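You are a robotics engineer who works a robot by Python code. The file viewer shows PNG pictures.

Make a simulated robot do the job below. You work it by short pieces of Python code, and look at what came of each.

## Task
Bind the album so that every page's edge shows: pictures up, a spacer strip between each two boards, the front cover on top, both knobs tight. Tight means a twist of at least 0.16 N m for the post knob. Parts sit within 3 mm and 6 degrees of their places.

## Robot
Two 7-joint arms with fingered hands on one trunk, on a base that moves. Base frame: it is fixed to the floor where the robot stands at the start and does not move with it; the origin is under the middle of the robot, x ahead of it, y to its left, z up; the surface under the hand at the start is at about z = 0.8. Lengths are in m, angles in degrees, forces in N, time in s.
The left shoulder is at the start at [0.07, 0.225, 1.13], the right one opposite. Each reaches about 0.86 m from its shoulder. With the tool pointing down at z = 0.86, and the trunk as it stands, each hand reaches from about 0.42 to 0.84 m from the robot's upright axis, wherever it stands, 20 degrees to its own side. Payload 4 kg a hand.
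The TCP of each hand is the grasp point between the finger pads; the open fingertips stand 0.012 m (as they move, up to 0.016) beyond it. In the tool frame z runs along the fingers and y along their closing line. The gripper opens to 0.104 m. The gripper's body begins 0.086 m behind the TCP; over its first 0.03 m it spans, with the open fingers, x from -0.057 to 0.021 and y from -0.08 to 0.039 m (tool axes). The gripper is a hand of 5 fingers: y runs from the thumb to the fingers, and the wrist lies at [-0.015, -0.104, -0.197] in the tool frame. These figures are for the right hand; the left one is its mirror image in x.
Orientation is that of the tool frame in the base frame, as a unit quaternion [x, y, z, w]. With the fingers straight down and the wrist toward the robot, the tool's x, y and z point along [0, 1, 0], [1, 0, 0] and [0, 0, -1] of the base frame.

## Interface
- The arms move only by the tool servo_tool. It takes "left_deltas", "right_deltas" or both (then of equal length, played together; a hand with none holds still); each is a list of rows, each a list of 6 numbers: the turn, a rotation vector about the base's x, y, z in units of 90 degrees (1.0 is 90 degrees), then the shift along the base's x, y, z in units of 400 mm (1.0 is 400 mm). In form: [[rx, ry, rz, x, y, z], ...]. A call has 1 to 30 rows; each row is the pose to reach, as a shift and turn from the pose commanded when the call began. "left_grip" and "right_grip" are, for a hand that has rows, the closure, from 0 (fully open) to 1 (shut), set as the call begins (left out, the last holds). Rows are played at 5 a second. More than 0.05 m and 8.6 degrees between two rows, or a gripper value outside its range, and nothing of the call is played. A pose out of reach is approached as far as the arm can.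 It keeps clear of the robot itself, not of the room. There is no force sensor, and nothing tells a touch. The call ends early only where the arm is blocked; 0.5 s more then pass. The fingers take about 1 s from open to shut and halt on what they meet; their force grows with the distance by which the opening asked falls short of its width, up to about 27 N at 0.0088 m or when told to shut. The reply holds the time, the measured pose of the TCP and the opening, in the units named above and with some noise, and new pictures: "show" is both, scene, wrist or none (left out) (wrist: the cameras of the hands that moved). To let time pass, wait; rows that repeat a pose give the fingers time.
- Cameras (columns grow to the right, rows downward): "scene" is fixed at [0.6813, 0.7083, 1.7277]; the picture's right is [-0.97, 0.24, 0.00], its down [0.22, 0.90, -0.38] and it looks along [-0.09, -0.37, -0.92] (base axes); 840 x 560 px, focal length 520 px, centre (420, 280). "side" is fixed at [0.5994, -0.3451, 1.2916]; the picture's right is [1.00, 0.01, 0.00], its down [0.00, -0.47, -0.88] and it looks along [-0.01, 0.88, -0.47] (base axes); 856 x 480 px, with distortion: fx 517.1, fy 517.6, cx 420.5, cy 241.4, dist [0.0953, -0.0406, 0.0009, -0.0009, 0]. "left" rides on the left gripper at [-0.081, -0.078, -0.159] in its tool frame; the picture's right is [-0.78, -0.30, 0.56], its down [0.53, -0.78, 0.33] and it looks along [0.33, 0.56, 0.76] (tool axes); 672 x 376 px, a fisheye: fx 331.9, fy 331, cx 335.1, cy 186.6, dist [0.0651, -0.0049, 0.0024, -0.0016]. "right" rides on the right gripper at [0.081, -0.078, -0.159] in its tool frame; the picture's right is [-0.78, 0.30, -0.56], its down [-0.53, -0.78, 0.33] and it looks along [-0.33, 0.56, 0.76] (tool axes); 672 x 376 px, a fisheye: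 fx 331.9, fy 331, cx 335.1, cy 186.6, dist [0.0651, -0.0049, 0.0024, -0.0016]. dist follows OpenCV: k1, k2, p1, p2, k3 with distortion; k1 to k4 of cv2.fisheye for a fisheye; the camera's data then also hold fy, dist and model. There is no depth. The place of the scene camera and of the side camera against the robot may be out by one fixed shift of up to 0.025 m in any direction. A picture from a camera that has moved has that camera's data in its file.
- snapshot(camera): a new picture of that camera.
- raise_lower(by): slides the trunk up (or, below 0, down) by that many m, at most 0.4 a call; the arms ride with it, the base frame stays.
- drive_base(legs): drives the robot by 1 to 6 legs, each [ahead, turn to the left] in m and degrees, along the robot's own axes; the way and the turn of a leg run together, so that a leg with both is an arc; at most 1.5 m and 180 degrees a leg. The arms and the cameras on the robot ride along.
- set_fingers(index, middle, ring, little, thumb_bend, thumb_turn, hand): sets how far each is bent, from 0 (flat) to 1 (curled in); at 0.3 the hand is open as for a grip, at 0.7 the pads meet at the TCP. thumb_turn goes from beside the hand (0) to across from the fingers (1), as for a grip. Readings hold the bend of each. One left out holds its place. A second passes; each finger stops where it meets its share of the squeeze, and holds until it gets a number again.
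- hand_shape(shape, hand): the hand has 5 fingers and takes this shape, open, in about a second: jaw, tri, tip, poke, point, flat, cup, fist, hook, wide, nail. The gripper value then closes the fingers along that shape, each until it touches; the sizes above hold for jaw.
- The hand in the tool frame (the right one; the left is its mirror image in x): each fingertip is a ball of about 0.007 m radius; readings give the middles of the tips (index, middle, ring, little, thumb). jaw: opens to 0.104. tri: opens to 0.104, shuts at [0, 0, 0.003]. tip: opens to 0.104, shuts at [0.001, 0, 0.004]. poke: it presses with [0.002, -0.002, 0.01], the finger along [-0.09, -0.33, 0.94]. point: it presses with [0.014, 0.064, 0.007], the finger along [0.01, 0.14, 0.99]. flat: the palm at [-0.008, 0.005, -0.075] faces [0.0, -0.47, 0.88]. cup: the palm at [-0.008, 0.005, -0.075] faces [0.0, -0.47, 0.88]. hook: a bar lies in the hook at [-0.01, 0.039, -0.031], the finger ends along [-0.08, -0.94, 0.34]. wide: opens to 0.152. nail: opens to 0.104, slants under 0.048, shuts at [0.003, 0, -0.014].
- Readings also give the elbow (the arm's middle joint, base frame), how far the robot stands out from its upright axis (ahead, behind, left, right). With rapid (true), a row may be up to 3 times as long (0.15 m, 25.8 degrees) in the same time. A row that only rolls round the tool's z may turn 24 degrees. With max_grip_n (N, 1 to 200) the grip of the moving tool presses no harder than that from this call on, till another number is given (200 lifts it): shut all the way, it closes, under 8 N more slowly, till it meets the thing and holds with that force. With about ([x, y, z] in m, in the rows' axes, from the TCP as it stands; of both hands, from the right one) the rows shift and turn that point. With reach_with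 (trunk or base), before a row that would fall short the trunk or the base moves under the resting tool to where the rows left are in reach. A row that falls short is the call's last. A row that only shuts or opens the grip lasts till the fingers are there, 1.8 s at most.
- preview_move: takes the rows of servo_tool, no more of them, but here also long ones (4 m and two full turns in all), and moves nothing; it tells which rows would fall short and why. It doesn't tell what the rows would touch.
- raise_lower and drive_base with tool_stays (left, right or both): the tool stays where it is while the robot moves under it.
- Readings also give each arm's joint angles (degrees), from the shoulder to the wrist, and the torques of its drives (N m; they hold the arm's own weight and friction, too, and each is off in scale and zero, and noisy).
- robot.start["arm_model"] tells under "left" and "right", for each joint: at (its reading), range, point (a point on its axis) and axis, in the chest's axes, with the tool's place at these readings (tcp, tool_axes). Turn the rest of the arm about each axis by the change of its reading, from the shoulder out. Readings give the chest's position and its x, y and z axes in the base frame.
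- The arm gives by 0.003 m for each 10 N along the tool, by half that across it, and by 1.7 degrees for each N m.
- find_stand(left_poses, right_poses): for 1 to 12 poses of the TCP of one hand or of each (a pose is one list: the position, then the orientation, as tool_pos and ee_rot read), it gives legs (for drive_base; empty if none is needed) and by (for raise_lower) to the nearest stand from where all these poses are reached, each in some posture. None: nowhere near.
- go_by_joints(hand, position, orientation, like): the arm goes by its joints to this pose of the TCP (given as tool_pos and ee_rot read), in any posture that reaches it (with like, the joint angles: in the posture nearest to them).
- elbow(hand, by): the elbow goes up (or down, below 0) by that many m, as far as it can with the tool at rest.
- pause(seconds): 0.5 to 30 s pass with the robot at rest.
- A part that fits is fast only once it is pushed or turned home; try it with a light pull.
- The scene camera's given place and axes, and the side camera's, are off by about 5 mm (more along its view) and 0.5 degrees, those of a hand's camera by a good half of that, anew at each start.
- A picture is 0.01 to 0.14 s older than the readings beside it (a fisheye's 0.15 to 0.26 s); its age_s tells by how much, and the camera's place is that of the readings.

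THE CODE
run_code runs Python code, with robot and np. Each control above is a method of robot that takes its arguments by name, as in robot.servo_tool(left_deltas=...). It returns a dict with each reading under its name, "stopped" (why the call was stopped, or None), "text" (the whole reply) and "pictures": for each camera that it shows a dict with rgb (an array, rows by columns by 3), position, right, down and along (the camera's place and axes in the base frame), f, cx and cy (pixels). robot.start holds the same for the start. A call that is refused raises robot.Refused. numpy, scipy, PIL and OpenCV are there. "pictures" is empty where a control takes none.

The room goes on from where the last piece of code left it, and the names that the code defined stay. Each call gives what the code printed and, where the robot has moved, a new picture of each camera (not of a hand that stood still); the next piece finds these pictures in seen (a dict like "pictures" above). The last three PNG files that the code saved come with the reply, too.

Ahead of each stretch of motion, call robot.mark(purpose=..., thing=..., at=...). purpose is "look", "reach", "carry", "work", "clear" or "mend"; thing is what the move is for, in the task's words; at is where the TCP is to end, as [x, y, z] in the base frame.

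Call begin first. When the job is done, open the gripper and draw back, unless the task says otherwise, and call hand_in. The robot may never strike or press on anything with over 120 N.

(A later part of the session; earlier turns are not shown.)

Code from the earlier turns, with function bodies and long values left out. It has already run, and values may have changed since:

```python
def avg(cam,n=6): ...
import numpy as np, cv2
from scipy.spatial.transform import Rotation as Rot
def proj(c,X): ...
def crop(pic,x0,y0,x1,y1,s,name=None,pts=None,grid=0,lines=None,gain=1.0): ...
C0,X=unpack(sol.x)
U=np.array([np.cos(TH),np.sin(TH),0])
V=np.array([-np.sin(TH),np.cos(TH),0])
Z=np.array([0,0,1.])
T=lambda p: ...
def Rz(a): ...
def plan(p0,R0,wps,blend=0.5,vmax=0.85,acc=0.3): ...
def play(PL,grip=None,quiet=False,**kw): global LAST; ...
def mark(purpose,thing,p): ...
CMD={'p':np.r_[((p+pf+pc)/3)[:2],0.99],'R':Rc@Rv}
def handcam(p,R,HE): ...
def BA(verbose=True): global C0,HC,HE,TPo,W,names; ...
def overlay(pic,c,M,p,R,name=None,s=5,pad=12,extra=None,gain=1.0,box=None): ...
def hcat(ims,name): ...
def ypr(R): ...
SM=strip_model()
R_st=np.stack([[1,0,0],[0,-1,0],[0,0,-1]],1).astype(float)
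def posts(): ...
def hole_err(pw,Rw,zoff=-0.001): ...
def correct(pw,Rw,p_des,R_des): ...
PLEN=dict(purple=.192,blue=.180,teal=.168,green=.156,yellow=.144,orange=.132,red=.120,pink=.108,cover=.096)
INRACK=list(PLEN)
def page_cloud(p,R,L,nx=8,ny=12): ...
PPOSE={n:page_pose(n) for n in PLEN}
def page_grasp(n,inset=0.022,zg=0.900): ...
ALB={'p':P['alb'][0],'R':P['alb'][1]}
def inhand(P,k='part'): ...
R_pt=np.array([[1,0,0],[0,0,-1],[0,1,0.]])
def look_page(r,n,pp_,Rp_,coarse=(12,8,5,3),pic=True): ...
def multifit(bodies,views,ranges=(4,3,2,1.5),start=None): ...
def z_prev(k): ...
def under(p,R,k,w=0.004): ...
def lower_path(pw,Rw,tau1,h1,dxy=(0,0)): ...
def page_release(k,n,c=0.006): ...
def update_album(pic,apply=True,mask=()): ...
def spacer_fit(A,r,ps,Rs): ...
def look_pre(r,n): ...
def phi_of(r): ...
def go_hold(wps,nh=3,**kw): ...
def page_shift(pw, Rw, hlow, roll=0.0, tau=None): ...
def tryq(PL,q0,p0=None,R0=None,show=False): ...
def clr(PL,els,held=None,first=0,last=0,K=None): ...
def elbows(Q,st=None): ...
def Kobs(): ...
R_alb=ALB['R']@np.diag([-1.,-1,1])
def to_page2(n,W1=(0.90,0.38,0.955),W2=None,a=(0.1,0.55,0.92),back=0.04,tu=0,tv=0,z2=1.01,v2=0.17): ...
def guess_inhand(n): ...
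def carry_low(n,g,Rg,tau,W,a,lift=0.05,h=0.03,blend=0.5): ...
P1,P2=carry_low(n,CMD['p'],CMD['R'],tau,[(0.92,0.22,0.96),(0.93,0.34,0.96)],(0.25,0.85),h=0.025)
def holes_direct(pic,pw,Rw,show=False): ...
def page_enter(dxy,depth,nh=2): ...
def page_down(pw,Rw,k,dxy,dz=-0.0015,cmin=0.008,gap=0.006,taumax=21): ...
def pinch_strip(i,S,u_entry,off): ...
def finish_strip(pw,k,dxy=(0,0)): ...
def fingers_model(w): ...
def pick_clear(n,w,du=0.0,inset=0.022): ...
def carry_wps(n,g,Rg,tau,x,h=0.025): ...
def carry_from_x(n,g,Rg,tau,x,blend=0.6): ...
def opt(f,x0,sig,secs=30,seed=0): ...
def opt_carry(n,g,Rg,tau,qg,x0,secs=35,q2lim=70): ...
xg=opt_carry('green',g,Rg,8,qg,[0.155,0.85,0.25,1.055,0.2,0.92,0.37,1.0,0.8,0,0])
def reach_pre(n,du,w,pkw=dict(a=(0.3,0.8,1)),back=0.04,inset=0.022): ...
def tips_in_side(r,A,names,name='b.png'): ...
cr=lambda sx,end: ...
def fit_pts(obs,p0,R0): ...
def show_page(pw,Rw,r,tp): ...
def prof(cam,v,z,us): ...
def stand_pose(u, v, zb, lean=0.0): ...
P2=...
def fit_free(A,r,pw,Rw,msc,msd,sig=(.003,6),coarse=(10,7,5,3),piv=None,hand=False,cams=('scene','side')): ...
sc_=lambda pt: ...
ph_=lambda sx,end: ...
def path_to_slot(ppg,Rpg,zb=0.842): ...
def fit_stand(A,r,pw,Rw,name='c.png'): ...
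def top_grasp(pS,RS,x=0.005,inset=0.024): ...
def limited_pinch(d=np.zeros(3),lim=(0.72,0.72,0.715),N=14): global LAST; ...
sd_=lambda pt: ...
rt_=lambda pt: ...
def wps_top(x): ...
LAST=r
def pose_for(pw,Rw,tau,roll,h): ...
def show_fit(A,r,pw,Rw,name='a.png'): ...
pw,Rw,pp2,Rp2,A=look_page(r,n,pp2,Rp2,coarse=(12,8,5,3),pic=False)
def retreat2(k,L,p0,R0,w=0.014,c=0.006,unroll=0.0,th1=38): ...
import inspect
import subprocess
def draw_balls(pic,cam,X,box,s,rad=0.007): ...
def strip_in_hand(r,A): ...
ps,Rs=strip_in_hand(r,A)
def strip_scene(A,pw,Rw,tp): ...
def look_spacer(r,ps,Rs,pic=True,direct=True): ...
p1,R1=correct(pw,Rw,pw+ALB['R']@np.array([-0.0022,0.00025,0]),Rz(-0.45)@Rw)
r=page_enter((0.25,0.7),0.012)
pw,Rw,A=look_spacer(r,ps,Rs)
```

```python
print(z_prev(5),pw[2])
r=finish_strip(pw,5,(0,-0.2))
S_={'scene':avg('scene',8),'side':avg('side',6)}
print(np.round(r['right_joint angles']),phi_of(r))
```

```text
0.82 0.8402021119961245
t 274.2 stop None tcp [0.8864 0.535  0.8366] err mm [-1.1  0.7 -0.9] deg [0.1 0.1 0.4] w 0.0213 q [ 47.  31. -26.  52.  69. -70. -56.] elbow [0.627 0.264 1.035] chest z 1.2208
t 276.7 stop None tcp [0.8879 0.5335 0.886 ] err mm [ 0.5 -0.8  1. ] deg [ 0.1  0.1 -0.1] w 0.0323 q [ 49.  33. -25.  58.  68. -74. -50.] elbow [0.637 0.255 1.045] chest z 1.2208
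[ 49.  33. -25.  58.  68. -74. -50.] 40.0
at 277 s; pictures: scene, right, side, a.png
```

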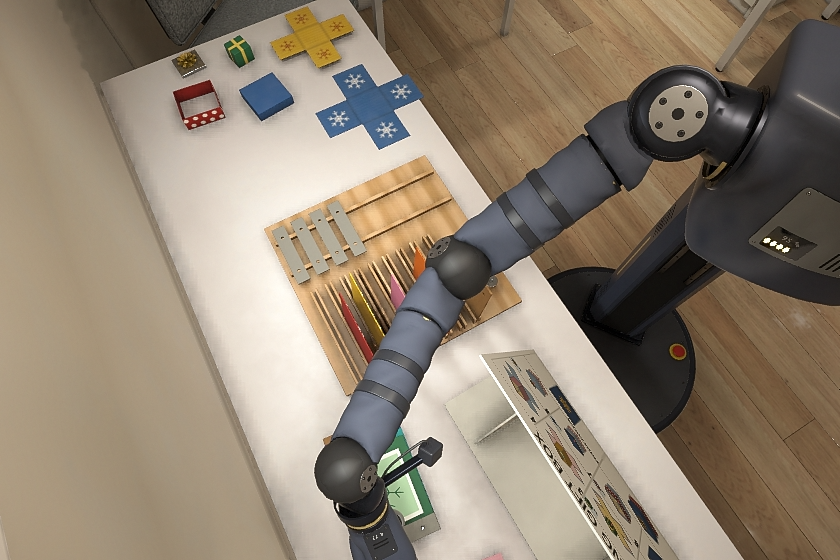

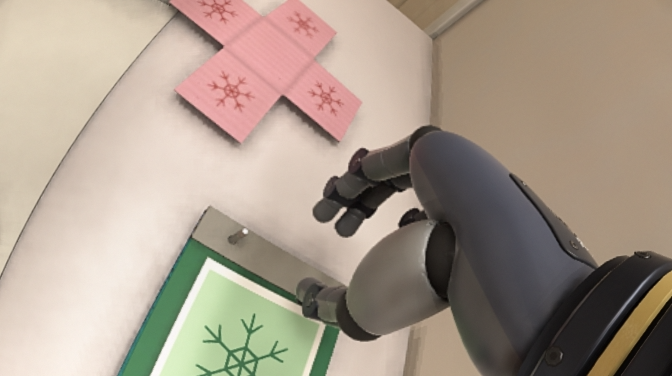

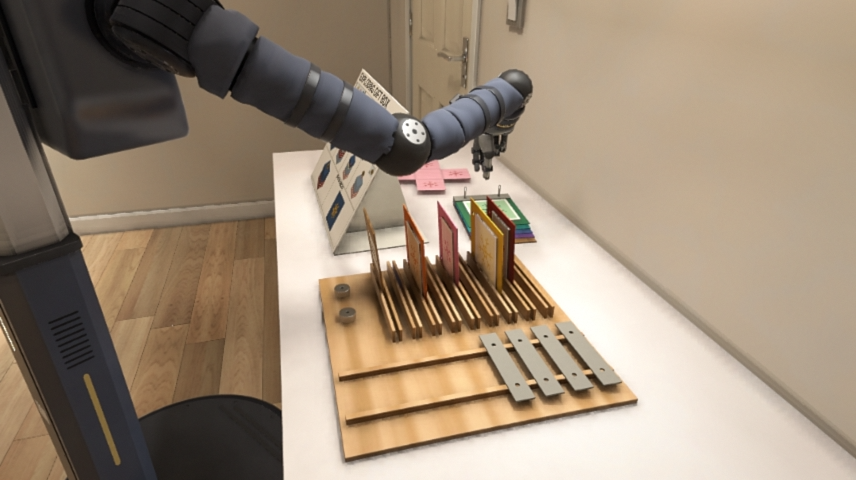

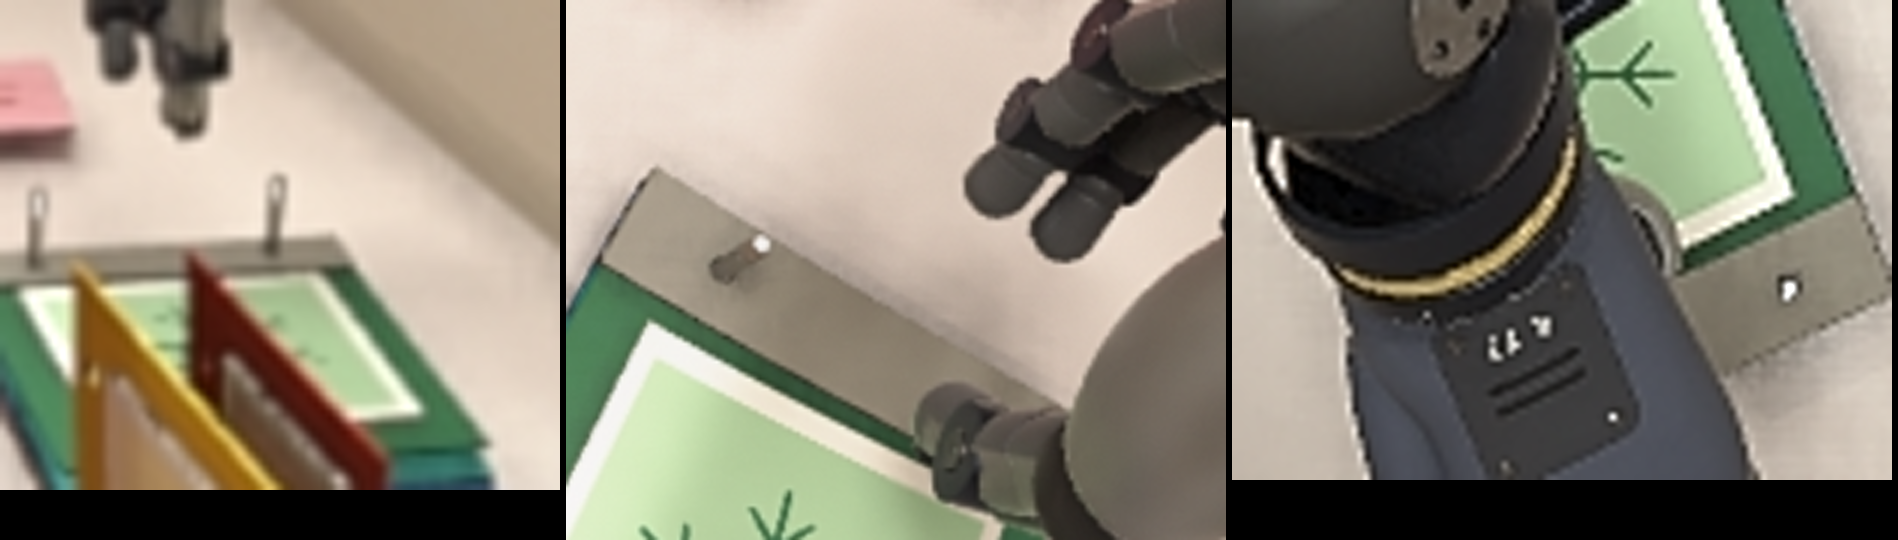

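```python
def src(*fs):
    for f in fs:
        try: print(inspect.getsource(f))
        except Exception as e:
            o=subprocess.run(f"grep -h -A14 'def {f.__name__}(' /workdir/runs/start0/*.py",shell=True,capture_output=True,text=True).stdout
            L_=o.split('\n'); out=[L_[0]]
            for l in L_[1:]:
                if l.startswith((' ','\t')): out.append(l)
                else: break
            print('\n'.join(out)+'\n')
src(page_grasp,to_page2,fingers_model,look_pre,tips_in_side,carry_from_x,opt_carry,guess_inhand,look_page,page_shift,pose_for,go_hold,holes_direct,page_down,lower_path,page_release,retreat2)
print(PLEN); print({n:(T(PPOSE[n][0]),np.round(T(PPOSE[n][1].T),3).tolist()) for n in INRACK})
```

```text
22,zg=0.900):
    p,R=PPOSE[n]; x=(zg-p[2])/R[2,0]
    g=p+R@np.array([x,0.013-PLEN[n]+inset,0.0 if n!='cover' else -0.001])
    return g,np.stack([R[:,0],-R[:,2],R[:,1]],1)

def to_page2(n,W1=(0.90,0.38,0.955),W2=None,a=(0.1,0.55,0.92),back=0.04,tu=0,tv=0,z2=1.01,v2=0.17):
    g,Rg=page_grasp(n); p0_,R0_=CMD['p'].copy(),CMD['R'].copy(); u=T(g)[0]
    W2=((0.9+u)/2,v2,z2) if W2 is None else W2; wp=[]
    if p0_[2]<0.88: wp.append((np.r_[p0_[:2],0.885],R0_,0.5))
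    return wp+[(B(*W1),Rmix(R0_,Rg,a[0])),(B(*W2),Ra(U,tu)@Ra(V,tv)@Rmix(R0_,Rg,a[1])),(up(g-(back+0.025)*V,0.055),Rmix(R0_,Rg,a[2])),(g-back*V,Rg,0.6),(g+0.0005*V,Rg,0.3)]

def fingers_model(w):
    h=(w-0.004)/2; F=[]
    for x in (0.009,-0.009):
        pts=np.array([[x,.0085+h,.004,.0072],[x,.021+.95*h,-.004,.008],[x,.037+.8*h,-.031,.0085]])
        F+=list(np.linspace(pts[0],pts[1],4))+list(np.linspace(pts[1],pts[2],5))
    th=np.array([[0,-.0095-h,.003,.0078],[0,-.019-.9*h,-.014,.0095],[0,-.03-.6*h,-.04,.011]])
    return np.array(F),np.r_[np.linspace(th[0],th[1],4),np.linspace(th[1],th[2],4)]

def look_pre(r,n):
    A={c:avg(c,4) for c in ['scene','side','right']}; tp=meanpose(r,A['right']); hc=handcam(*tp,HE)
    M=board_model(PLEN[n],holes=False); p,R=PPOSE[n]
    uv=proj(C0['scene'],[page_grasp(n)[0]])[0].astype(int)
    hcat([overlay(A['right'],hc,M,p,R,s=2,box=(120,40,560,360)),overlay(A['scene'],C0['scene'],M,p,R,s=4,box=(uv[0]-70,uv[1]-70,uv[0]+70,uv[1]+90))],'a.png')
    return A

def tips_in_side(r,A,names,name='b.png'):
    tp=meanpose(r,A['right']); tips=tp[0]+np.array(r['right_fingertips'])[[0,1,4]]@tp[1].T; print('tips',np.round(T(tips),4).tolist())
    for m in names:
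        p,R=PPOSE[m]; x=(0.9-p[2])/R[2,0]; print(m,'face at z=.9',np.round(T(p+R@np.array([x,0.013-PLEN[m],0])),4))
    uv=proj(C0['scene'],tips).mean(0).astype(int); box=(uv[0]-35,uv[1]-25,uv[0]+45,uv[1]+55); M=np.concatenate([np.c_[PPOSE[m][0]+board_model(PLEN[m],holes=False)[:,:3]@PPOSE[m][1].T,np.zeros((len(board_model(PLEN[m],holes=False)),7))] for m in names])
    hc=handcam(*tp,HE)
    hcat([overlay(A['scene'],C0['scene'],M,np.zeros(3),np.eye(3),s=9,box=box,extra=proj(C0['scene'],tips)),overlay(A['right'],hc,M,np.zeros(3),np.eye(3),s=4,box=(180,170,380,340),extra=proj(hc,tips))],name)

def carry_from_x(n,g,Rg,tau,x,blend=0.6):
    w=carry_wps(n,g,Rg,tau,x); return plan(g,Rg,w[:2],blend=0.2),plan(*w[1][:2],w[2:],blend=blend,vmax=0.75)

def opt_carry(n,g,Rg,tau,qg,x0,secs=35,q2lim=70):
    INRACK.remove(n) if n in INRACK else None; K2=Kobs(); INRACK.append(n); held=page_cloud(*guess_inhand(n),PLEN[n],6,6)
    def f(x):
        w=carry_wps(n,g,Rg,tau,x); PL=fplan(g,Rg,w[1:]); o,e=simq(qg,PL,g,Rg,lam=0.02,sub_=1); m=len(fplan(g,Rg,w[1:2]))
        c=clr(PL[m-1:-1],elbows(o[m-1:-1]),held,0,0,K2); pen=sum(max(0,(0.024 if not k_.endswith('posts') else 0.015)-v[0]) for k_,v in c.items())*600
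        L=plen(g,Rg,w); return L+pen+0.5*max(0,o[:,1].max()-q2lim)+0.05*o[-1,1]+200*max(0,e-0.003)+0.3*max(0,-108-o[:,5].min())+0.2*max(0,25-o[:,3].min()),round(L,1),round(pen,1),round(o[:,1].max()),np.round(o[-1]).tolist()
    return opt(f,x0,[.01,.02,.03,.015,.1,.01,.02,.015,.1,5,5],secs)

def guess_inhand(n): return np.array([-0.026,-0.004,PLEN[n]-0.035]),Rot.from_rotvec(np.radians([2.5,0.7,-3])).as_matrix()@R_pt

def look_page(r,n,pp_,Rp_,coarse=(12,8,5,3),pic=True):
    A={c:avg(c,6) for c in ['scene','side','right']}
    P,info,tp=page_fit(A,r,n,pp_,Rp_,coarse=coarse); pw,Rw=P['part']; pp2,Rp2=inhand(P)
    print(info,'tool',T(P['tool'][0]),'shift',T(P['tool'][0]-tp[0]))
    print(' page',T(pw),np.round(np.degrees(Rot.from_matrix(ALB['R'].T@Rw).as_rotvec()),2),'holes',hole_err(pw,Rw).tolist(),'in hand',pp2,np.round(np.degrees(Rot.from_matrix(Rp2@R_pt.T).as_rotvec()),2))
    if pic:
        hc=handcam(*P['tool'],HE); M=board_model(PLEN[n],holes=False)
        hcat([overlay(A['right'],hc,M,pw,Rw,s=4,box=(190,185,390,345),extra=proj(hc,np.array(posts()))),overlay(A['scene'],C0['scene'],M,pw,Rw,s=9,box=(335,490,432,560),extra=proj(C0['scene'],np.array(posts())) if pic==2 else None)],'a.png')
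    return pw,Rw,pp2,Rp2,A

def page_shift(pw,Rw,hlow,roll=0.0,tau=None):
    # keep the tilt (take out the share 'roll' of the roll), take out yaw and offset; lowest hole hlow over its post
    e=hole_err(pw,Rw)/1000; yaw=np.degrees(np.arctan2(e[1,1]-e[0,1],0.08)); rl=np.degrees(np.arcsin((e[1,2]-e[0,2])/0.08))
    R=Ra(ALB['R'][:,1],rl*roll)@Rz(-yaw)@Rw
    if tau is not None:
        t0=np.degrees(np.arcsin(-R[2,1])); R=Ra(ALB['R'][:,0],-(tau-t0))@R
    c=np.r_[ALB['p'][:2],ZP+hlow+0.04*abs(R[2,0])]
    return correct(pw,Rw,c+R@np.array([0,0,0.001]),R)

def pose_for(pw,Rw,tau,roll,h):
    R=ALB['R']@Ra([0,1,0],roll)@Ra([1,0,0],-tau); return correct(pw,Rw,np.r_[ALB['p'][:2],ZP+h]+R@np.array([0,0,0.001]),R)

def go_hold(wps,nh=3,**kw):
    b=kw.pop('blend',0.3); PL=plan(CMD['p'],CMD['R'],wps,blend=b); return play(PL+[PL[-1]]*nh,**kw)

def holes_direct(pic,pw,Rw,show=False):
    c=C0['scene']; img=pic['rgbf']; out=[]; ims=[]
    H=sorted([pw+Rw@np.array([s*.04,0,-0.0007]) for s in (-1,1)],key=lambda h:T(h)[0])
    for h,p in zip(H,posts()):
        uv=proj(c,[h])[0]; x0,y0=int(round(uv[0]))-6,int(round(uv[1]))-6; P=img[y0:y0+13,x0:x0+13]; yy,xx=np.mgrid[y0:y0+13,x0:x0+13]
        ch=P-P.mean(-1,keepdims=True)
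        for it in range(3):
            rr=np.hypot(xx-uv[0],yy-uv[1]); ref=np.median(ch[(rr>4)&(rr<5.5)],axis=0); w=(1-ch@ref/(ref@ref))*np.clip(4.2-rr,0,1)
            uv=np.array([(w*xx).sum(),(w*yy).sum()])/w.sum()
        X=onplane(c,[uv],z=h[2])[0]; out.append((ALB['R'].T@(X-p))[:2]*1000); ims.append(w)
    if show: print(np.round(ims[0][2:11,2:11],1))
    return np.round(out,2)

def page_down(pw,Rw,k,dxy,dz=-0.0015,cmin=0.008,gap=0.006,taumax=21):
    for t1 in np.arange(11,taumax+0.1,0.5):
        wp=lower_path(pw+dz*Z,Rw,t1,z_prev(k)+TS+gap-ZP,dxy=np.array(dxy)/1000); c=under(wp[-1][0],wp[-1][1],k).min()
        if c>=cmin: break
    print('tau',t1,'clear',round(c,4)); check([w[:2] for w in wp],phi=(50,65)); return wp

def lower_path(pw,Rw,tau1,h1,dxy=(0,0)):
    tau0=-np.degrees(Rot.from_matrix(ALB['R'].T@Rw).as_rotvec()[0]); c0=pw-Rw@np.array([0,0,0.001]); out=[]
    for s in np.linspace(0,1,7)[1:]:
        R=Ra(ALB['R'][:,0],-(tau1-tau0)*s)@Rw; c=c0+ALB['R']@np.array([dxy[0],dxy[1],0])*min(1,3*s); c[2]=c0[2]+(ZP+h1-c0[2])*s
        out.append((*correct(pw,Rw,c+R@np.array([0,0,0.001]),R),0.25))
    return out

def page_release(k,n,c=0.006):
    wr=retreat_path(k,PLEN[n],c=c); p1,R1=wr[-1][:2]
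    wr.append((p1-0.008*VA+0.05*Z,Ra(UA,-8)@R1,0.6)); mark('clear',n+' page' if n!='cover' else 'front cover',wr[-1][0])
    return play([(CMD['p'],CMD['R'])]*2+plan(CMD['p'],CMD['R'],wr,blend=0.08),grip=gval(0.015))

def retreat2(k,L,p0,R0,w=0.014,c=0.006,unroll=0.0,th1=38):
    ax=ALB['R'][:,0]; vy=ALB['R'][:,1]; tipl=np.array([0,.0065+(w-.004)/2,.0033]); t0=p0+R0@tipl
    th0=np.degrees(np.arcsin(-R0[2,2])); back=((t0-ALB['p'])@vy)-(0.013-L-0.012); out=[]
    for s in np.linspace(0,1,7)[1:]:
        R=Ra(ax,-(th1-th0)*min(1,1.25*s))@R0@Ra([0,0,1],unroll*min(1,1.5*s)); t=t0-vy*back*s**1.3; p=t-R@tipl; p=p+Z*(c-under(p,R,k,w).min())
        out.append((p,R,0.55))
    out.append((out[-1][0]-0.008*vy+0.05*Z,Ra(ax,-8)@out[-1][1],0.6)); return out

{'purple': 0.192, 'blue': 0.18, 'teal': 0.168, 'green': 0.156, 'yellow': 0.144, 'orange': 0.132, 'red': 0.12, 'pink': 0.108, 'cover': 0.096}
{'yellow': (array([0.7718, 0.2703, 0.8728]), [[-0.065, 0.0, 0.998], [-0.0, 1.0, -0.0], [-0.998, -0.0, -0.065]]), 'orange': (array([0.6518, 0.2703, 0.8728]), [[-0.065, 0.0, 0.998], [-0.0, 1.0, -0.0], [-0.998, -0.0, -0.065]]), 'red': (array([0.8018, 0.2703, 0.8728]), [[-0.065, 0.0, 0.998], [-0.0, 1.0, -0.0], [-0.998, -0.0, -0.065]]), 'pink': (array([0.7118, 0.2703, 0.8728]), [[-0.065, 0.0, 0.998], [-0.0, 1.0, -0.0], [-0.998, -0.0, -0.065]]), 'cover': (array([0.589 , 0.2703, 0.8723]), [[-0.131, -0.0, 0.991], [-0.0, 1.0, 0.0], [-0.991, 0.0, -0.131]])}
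at 277 s; pictures: none, as the robot has not moved
```

```python
n='yellow'
for inset in (0.022,0.020,0.018,0.016,0.010):
    print(inset,[(w,du,pick_clear(n,w,du,inset)) for w,du in ((0.014,0),(0.014,-0.002),(0.012,-0.001))])
src(carry_wps,under,page_cloud,carry_low)
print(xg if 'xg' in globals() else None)
```

```text
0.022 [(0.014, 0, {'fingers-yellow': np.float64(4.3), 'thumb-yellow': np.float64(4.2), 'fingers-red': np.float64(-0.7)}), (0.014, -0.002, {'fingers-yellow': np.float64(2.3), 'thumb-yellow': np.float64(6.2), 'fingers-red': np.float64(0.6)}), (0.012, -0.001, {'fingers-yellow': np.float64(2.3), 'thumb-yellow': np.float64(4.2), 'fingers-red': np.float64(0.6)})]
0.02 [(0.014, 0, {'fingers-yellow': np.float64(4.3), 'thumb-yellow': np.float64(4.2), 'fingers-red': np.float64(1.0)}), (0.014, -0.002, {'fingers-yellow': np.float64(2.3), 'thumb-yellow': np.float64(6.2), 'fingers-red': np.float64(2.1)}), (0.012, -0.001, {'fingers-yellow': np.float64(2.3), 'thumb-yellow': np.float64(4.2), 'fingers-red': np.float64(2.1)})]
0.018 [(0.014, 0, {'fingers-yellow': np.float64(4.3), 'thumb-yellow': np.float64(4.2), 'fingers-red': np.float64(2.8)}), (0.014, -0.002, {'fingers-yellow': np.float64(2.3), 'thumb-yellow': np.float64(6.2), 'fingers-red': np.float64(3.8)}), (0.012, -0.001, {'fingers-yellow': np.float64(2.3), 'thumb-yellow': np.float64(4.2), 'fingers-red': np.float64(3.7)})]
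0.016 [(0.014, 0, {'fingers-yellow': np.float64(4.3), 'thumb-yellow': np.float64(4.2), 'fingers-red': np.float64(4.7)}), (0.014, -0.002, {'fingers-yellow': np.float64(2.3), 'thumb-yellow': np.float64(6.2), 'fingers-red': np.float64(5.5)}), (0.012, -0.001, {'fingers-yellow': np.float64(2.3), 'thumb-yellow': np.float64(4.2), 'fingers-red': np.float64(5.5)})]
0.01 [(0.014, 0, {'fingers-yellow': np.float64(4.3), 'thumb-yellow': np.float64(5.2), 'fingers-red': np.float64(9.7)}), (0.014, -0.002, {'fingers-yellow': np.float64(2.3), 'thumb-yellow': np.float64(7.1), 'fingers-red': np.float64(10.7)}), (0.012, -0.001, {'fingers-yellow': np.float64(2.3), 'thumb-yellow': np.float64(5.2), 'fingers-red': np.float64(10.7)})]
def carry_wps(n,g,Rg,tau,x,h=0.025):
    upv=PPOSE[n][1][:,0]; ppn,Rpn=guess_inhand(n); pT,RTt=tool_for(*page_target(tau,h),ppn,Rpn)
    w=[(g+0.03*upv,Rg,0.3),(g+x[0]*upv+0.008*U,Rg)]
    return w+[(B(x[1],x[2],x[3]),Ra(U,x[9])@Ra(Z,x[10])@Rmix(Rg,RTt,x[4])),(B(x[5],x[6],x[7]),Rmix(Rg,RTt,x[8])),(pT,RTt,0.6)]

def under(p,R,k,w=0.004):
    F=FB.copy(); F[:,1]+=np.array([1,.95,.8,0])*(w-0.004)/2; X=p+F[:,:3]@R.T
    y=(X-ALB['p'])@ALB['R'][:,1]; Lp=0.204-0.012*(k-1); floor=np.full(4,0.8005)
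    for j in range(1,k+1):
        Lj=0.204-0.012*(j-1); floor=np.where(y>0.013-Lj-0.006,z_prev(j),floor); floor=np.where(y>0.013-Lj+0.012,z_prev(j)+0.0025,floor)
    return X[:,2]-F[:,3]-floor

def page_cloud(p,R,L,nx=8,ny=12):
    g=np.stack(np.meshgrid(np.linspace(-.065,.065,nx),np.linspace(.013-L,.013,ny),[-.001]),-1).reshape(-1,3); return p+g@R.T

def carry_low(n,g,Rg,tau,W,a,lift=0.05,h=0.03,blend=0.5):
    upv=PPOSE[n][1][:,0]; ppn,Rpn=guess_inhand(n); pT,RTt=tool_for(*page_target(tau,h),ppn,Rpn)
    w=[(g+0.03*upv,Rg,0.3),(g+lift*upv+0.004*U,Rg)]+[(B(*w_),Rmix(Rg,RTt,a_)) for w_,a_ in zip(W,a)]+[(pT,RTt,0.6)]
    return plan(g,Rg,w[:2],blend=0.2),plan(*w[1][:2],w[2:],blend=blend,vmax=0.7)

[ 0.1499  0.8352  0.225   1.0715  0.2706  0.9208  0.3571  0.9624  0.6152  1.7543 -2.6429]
at 277 s; pictures: none, as the robot has not moved
```

```python
INSET=0.019
def guess_inhand(n): return np.array([-0.026,-0.004 if n!='cover' else -0.001,PLEN[n]-0.013-INSET]),Rot.from_rotvec(np.radians([2.0,0.7,-3])).as_matrix()@R_pt
def sim_reach(n,du,pkw,back=0.04,inset=0.022,show=True):
    g,Rg=page_grasp(n,inset=inset); g0=page_grasp(n)[0]; g=g+du*U; d=g-g0; wp=to_page2(n,back=back,**pkw)[:-1]; wp=wp[:-2]+[(w_[0]+d,)+tuple(w_[1:]) for w_ in wp[-2:]]
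    PL=plan(CMD['p'],CMD['R'],wp,blend=0.55); PL2=PL+plan(*PL[-1],[(g,Rg,0.3)]); rs_=tryq(PL2,LAST['right_joint angles']); o=rs_[2][0]; c=clr(PL,elbows(o[:len(PL)]),None,1,3,Kobs())
    if show: print(pkw,len(PL),[np.round(x[0][-1]).astype(int).tolist() for x in rs_],'maxq2',round(o[:,1].max()),'minq6',round(o[:,5].min()),{k_:v for k_,v in c.items() if v[0]<0.04})
    return g,Rg,rs_[1][0][-1]
for pkw in (dict(a=(0.3,0.8,1)),dict(a=(0.3,0.8,1),z2=0.99),dict(a=(0.35,0.85,1),W1=(0.90,0.36,0.95),W2=(0.86,0.15,0.985))):
    g,Rg,qg=sim_reach('yellow',-0.0015,pkw,inset=0.019)
```

```text
{'a': (0.3, 0.8, 1)} 20 [[-17, 28, 54, 67, 125, -77, -13], [-17, 28, 54, 67, 125, -77, -13], [-14, 26, 58, 67, 119, -80, -11]] maxq2 52 minq6 -84 {'hand-rack': (0.029, 16)}
{'a': (0.3, 0.8, 1), 'z2': 0.99} 20 [[-18, 28, 53, 67, 126, -76, -13], [-18, 28, 53, 67, 126, -76, -13], [-14, 26, 57, 67, 120, -80, -11]] maxq2 51 minq6 -84 {'hand-rack': (0.024, 15)}
{'a': (0.35, 0.85, 1), 'W1': (0.9, 0.36, 0.95), 'W2': (0.86, 0.15, 0.985)} 20 [[-18, 29, 52, 67, 127, -75, -14], [-18, 29, 52, 67, 127, -76, -14], [-15, 26, 57, 67, 120, -79, -11]] maxq2 51 minq6 -84 {'hand-rack': (0.028, 16)}
at 277 s; pictures: none, as the robot has not moved
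```

```python
r,g,Rg=reach_pre('yellow',-0.0015,0.014,inset=0.019)
A=look_pre(r,'yellow'); tips_in_side(r,A,['yellow','red'])
S_={'scene':avg('scene',8)}; update_album(S_['scene']); ALB['p']+=0.00015*V
```

```text
reach 20 [[-17, 33, 56, 58, 127, -82, -15], [-17, 33, 56, 58, 127, -82, -15], [-14, 31, 59, 58, 122, -84, -14]] {'hand-rack': (0.029, 16)}
t 281.5 stop None tcp [0.769  0.1189 0.9008] err mm [0.4 0.6 0.8] deg [-0.   0.   0.2] w 0.0135 q [-18.  33.  55.  59. 128. -81. -15.] elbow [0.404 0.069 0.959] chest z 1.2189
[[0.009, 0.0139, 0.0039], [-0.0083, 0.0135, 0.0039], [-0.0251, -0.0075, -0.0548], [-0.0358, -0.0079, -0.0609], [-0.0001, -0.0153, 0.0031]]
tips [[0.7822, 0.1225, 0.9109], [0.7829, 0.1225, 0.8936], [0.7537, 0.1216, 0.8999]]
yellow face at z=.9 [0.77   0.1393 0.9   ]
red face at z=.9 [0.8    0.1633 0.9   ]
blobs [0.8889 0.5332 0.8476] -6.18 gap 0.0799 | with edge [0.8888 0.533  0.8028] -6.21 [(46, 46, 0.08, 0.28)]
at 282 s; pictures: scene, right, side, a.png, b.png
```

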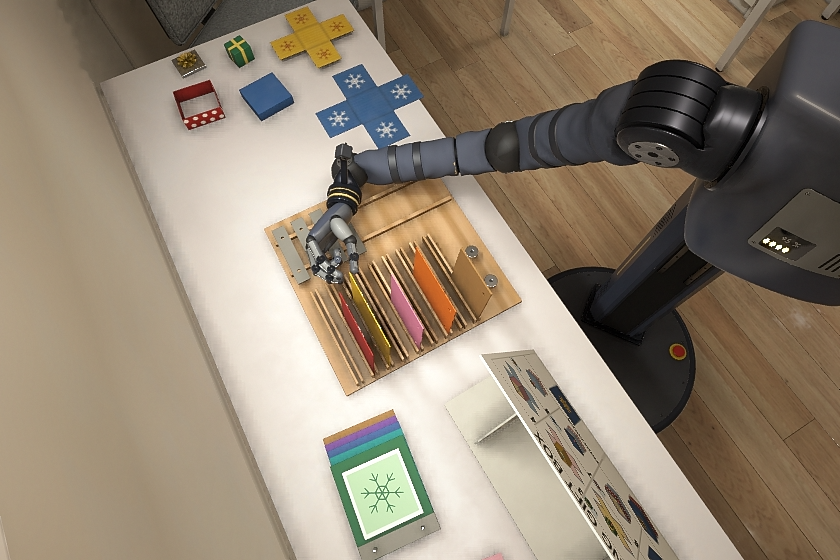

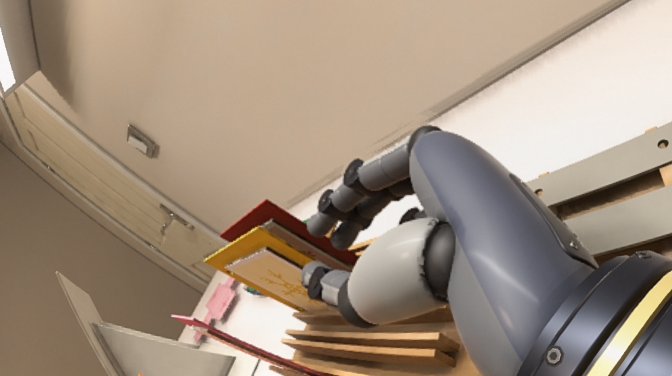

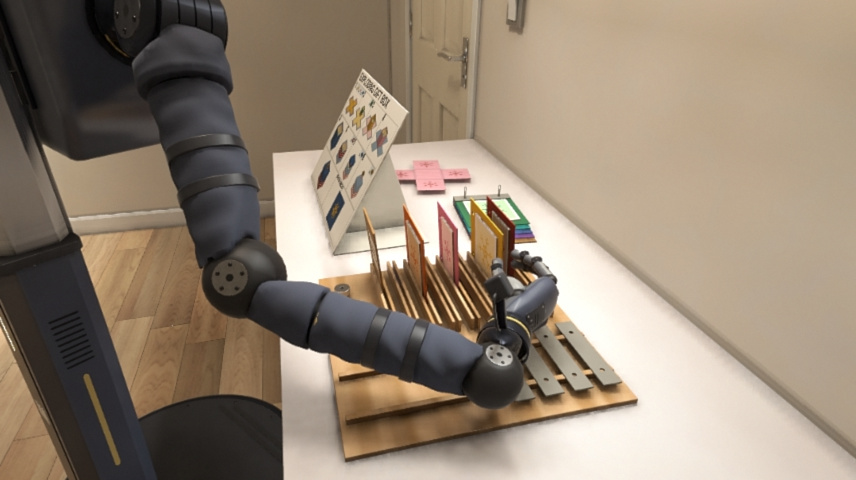

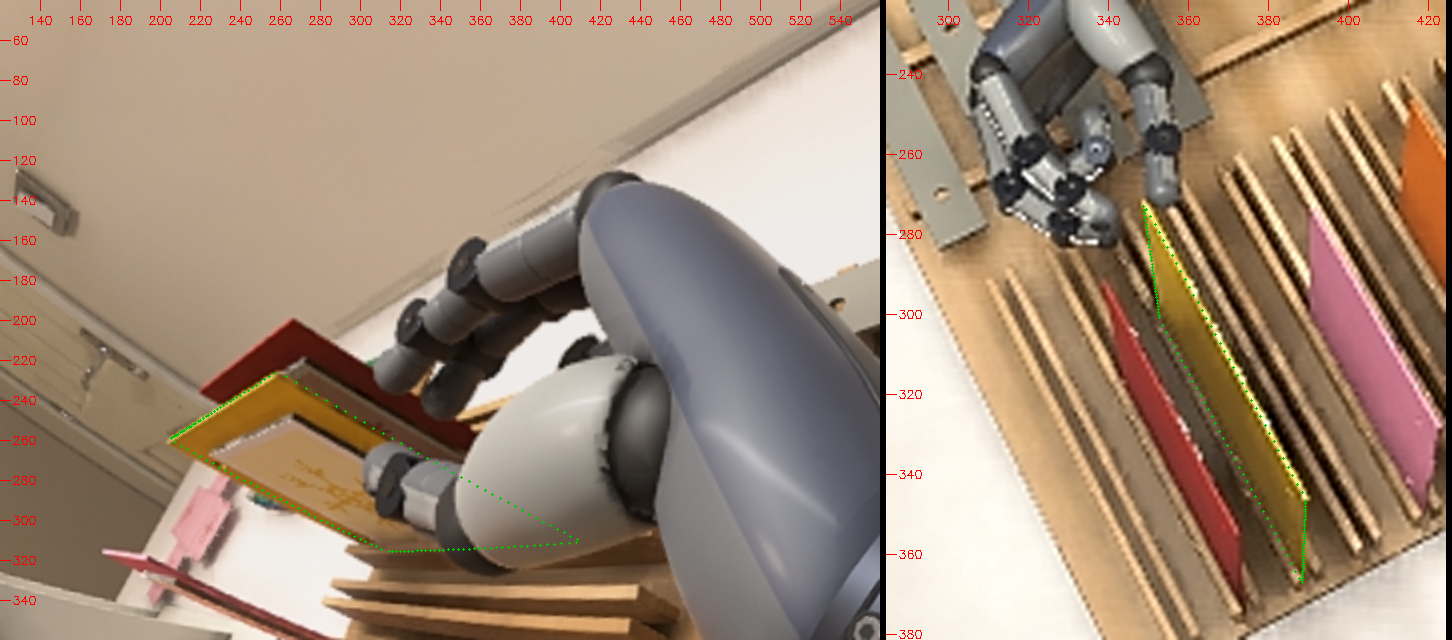

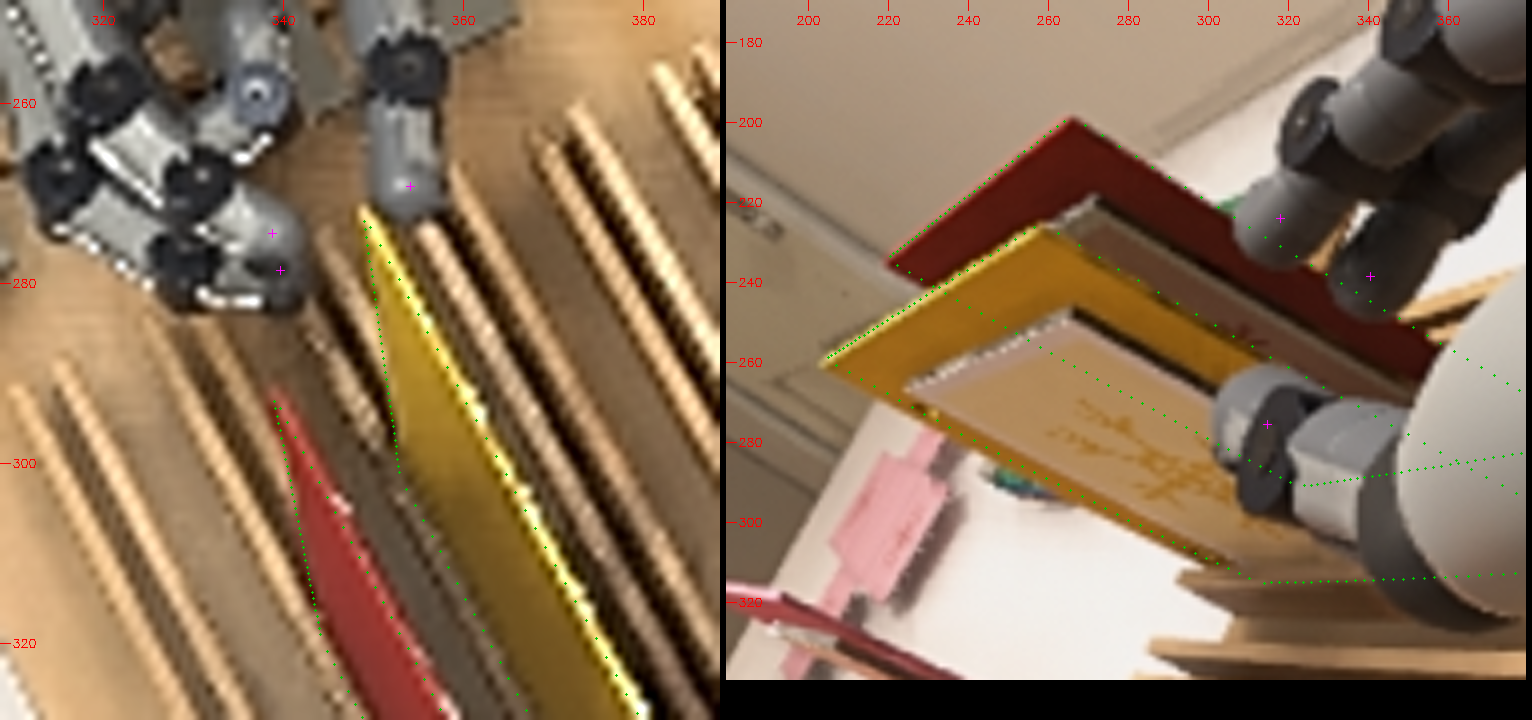

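```python
PLa=plan(CMD['p'],CMD['R'],[(g,Rg,0.3)]); qg=tryq(PLa,r['right_joint angles'])[1][0][-1]; print(np.round(qg))
tau=12
xy_=opt_carry('yellow',g,Rg,tau,qg,xg,secs=40); print(xy_)
```

```text
[-18.  28.  53.  68. 126. -76. -13.]
877 evals (np.float64(17.2589882670003), np.float64(14.4), 0, 70, [34.0, 58.0, -32.0, 68.0, 98.0, -66.0, 120.0]) [0.146, 0.824, 0.197, 1.062, 0.126, 0.918, 0.304, 0.953, 0.447, 0.623, -0.442]
[ 0.1457  0.8241  0.1966  1.0624  0.1255  0.9178  0.304   0.9533  0.4474  0.6233 -0.4421]
at 282 s; pictures: none, as the robot has not moved
```

```python
def tips3(r): 
    t=np.array(r['right_fingertips'])[[0,1,4]]; roll=np.degrees(np.arctan2(t[0,1]-t[1,1],t[0,0]-t[1,0])); m=t[:2].mean(0)
    print('tips',np.round(t*1000,1).tolist(),'roll %.0f pitch %.0f'%(roll,np.degrees(np.arctan2(m[2]-t[2,2],m[1]-t[2,1]))),r['right_bend']); return t,roll
def carry_from_x(n,g,Rg,tau,x,blend=0.6,h=0.032):
    w=carry_wps(n,g,Rg,tau,x,h=h); return plan(g,Rg,w[:2],blend=0.2),plan(*w[1][:2],w[2:],blend=blend,vmax=0.75)
def grab_carry(n,g,Rg,tau,planner,d=np.zeros(3),N=17):
    global pw,Rw,pp2,Rp2,A,P1,P2
    nm=n+' page' if n!='cover' else 'front cover'
    ppn,Rpn=guess_inhand(n); held=page_cloud(ppn,Rpn,PLEN[n],6,6)
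    PLa=plan(CMD['p'],CMD['R'],[(g+d,Rg,0.3)]); P1,P2=planner(g+d,Rg); rs_=tryq(PLa+P1+P2,LAST['right_joint angles']); o2=rs_[1][0][len(PLa)+len(P1):]
    INRACK.remove(n); c=clr(P2,elbows(o2),held,0,0,Kobs())
    print(len(P1),len(P2),[np.round(x_[0][-1]).astype(int).tolist() for x_ in rs_],'maxq2',round(o2[:,1].max()),{k_:v for k_,v in c.items() if v[0]<0.04})
    if not (all(x_[0][:,1].max()<80 for x_ in rs_) and min(v[0] for v in c.values())>0.014): INRACK.append(n); raise Exception('path')
    mark('reach',nm,g+d); r=play(PLa)
    r=play([(CMD['p'],CMD['R'])]*2,grip=1.0,max_grip_n=N); t,roll=tips3(r)
    if abs(t[2,0])>0.003 or abs(roll)>14: print('stop at pinch'); return r
    mark('carry',nm,P2[-1][0]); r=play(P1); t,roll=tips3(r)
    if abs(t[2,0])>0.003 or abs(roll)>14: print('stop after lift'); return r
    r=play(P2+[P2[-1]]*3); tips3(r)
    pw,Rw,pp2,Rp2,A=look_page(r,n,ppn,Rpn); return r
n='yellow'; k=5; xY=np.array(xy_) if not isinstance(xy_,tuple) else np.array(xy_[0])
r=grab_carry(n,g,Rg,tau,lambda g_,R_:carry_from_x(n,g_,R_,tau,xY))
```

```text
8 20 [[34, 58, -30, 69, 97, -67, 121], [34, 58, -30, 69, 97, -67, 121], [29, 52, -16, 69, 87, -74, 121]] maxq2 69 {'hand-rack': (0.033, 7), 'held-rack': (0.023, 1), 'held-posts': (0.028, 17)}
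t 282.6 stop None tcp [0.7688 0.1581 0.9008] err mm [ 0.2 -0.2  0.8] deg [-0.   0.   0.2] w 0.0135 q [-18.  28.  53.  68. 126. -76. -13.] elbow [0.39  0.083 0.946] chest z 1.2189
t 284.1 stop None tcp [0.7676 0.1585 0.9013] err mm [-0.9  0.2  1.3] deg [-0.   0.   0.2] w 0.0001 q [-18.  28.  53.  68. 126. -76. -13.] elbow [0.39  0.083 0.946] chest z 1.2189
tips [[9.1, 4.8, 4.6], [-9.6, 5.0, 3.8], [-0.1, -8.0, 3.1]] roll -1 pitch 5 [0.7, 0.7, 0.99, 1.0, 0.69, 1.0]
t 286.2 stop None tcp [0.7682 0.1572 1.0445] err mm [ 1.1 -1.1 -0.9] deg [-0.1  0.1  0.2] w 0.0001 q [-28.  33.  61.  90. 128. -66.   8.] elbow [0.371 0.044 0.978] chest z 1.2195
tips [[8.2, 4.6, 4.5], [-9.6, 5.0, 3.8], [-0.1, -8.0, 3.1]] roll -1 pitch 5 [0.7, 0.7, 1.0, 1.0, 0.69, 1.0]
t 290.9 stop None tcp [0.905  0.4222 0.903 ] err mm [0.9 0.8 0.6] deg [0.1 0.  0.2] w 0.0001 q [ 34.  58. -30.  68.  97. -68. 120.] elbow [0.606 0.114 1.076] chest z 1.22
tips [[8.2, 4.6, 4.5], [-9.1, 6.3, 4.2], [0.0, -7.6, 2.5]] roll -6 pitch 8 [0.7, 0.7, 1.0, 1.0, 0.69, 1.0]
[(66, 69, 0.14, -0.32), (148, 148, 0.11, 0.03)] tool [0.9061 0.4205 0.9028] shift [ 0.0014 -0.0013  0.0008]
 page [0.8866 0.5332 0.884 ] [-9.49  2.32  1.21] holes [[-2.22, -1.05, 37.08], [-2.3, 0.37, 33.72]] in hand [-0.0301 -0.0065  0.1118] [ 4.4  -0.61 -1.01]
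at 291 s; pictures: scene, right, side, a.png
```

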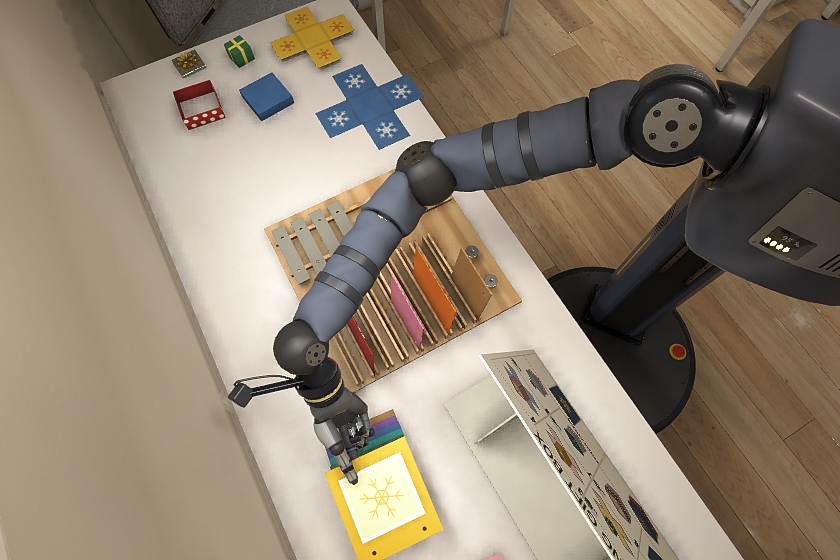

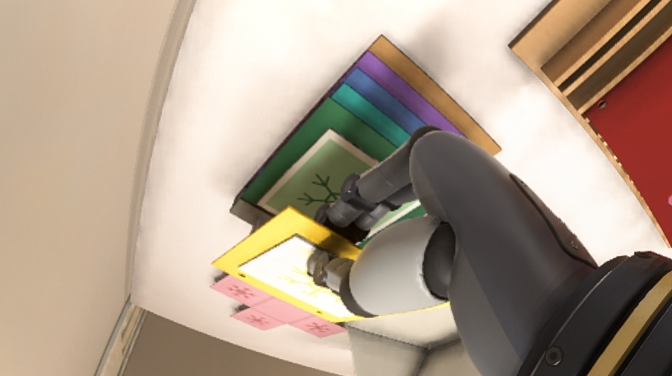

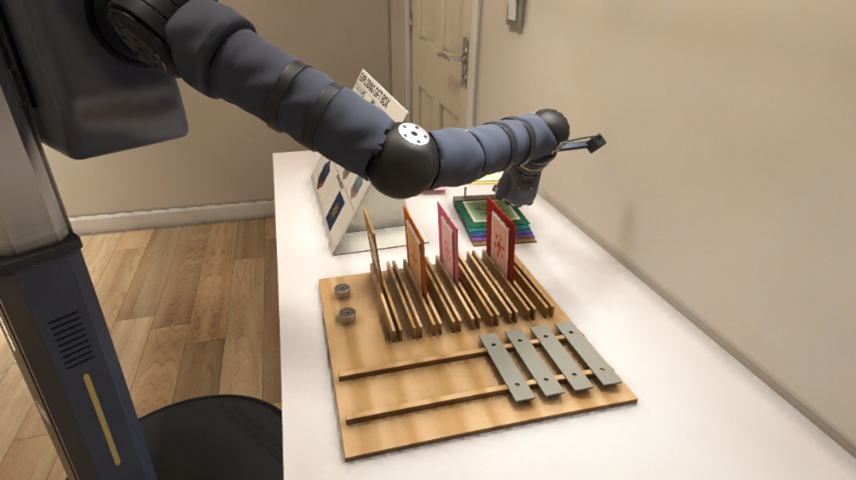

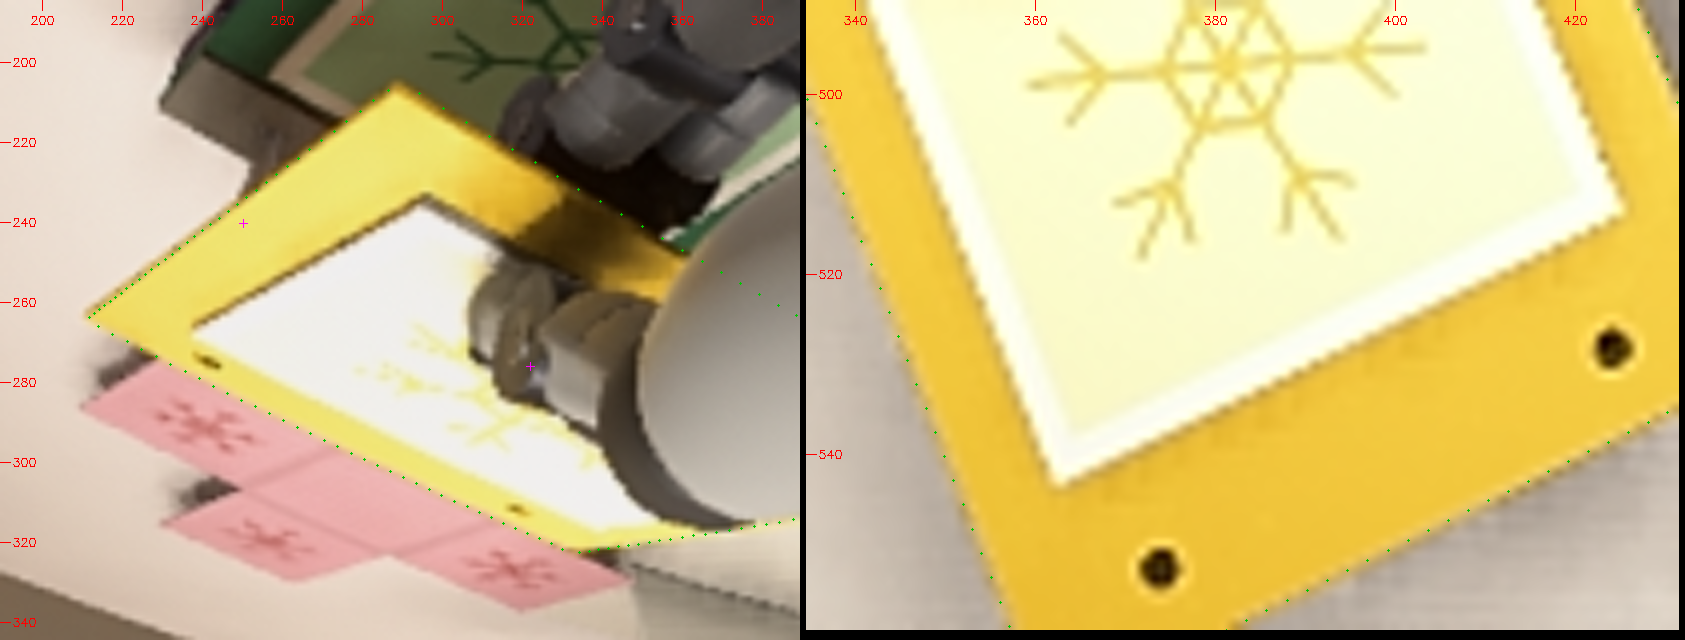

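```python
print(holes_direct(A['scene'],pw,Rw))
p1,R1=page_shift(pw,Rw,0.0042,roll=1.0,tau=13)
print('under at entry',under(p1,R1,k),'after 12 mm',under(p1-0.012*Z,R1,k))
PL=plan(CMD['p'],CMD['R'],[(p1,R1,0.3)]); o=tryq(PL+[(p1-0.012*Z,R1)],r['right_joint angles'])[1][0]; print(np.round(o[-1]),{k_:v for k_,v in clr(PL+[(p1-0.012*Z,R1)],elbows(o),None,0,0,Kobs()).items() if v[0]<0.05})
assert under(p1-0.012*Z,R1,k).min()>0.005
mark('carry','yellow page',p1)
r=go_hold([(p1,R1,0.3)],3); tips3(r)
pw,Rw,pp2,Rp2,A=look_page(r,n,pp2,Rp2,coarse=(5,3)); print(holes_direct(A['scene'],pw,Rw))
```

```text
[[-2.22 -0.35]
 [-2.45  0.93]]
under at entry [0.0429 0.0313 0.0266 0.0621] after 12 mm [0.0309 0.0193 0.0146 0.0501]
[ 32.  56. -32.  68.  92. -63. 121.] {'hand-rack': (0.046, 3)}
t 292.2 stop None tcp [0.9046 0.4226 0.8788] err mm [ 0.9 -0.2 -0.2] deg [ 0.2  0.2 -0.2] w 0.0001 q [ 33.  57. -32.  69.  92. -64. 123.] elbow [0.605 0.11  1.07 ] chest z 1.22
tips [[8.2, 4.6, 4.5], [-9.1, 6.3, 4.2], [0.0, -7.6, 2.5]] roll -6 pitch 8 [0.7, 0.7, 1.0, 1.0, 0.69, 1.0]
[(59, 70, 0.29, -0.25), (147, 149, 0.09, -0.04)] tool [0.9051 0.4214 0.8794] shift [ 0.0005 -0.0015  0.0008]
 page [0.8888 0.5331 0.853 ] [-12.86   0.21  -0.23] holes [[-0.05, -0.12, 4.57], [-0.05, -0.47, 4.32]] in hand [-0.0298 -0.0064  0.1118] [ 4.33 -0.57 -0.92]
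[[ 0.15  0.29]
 [-0.3  -0.03]]
at 292 s; pictures: scene, right, side, a.png
```

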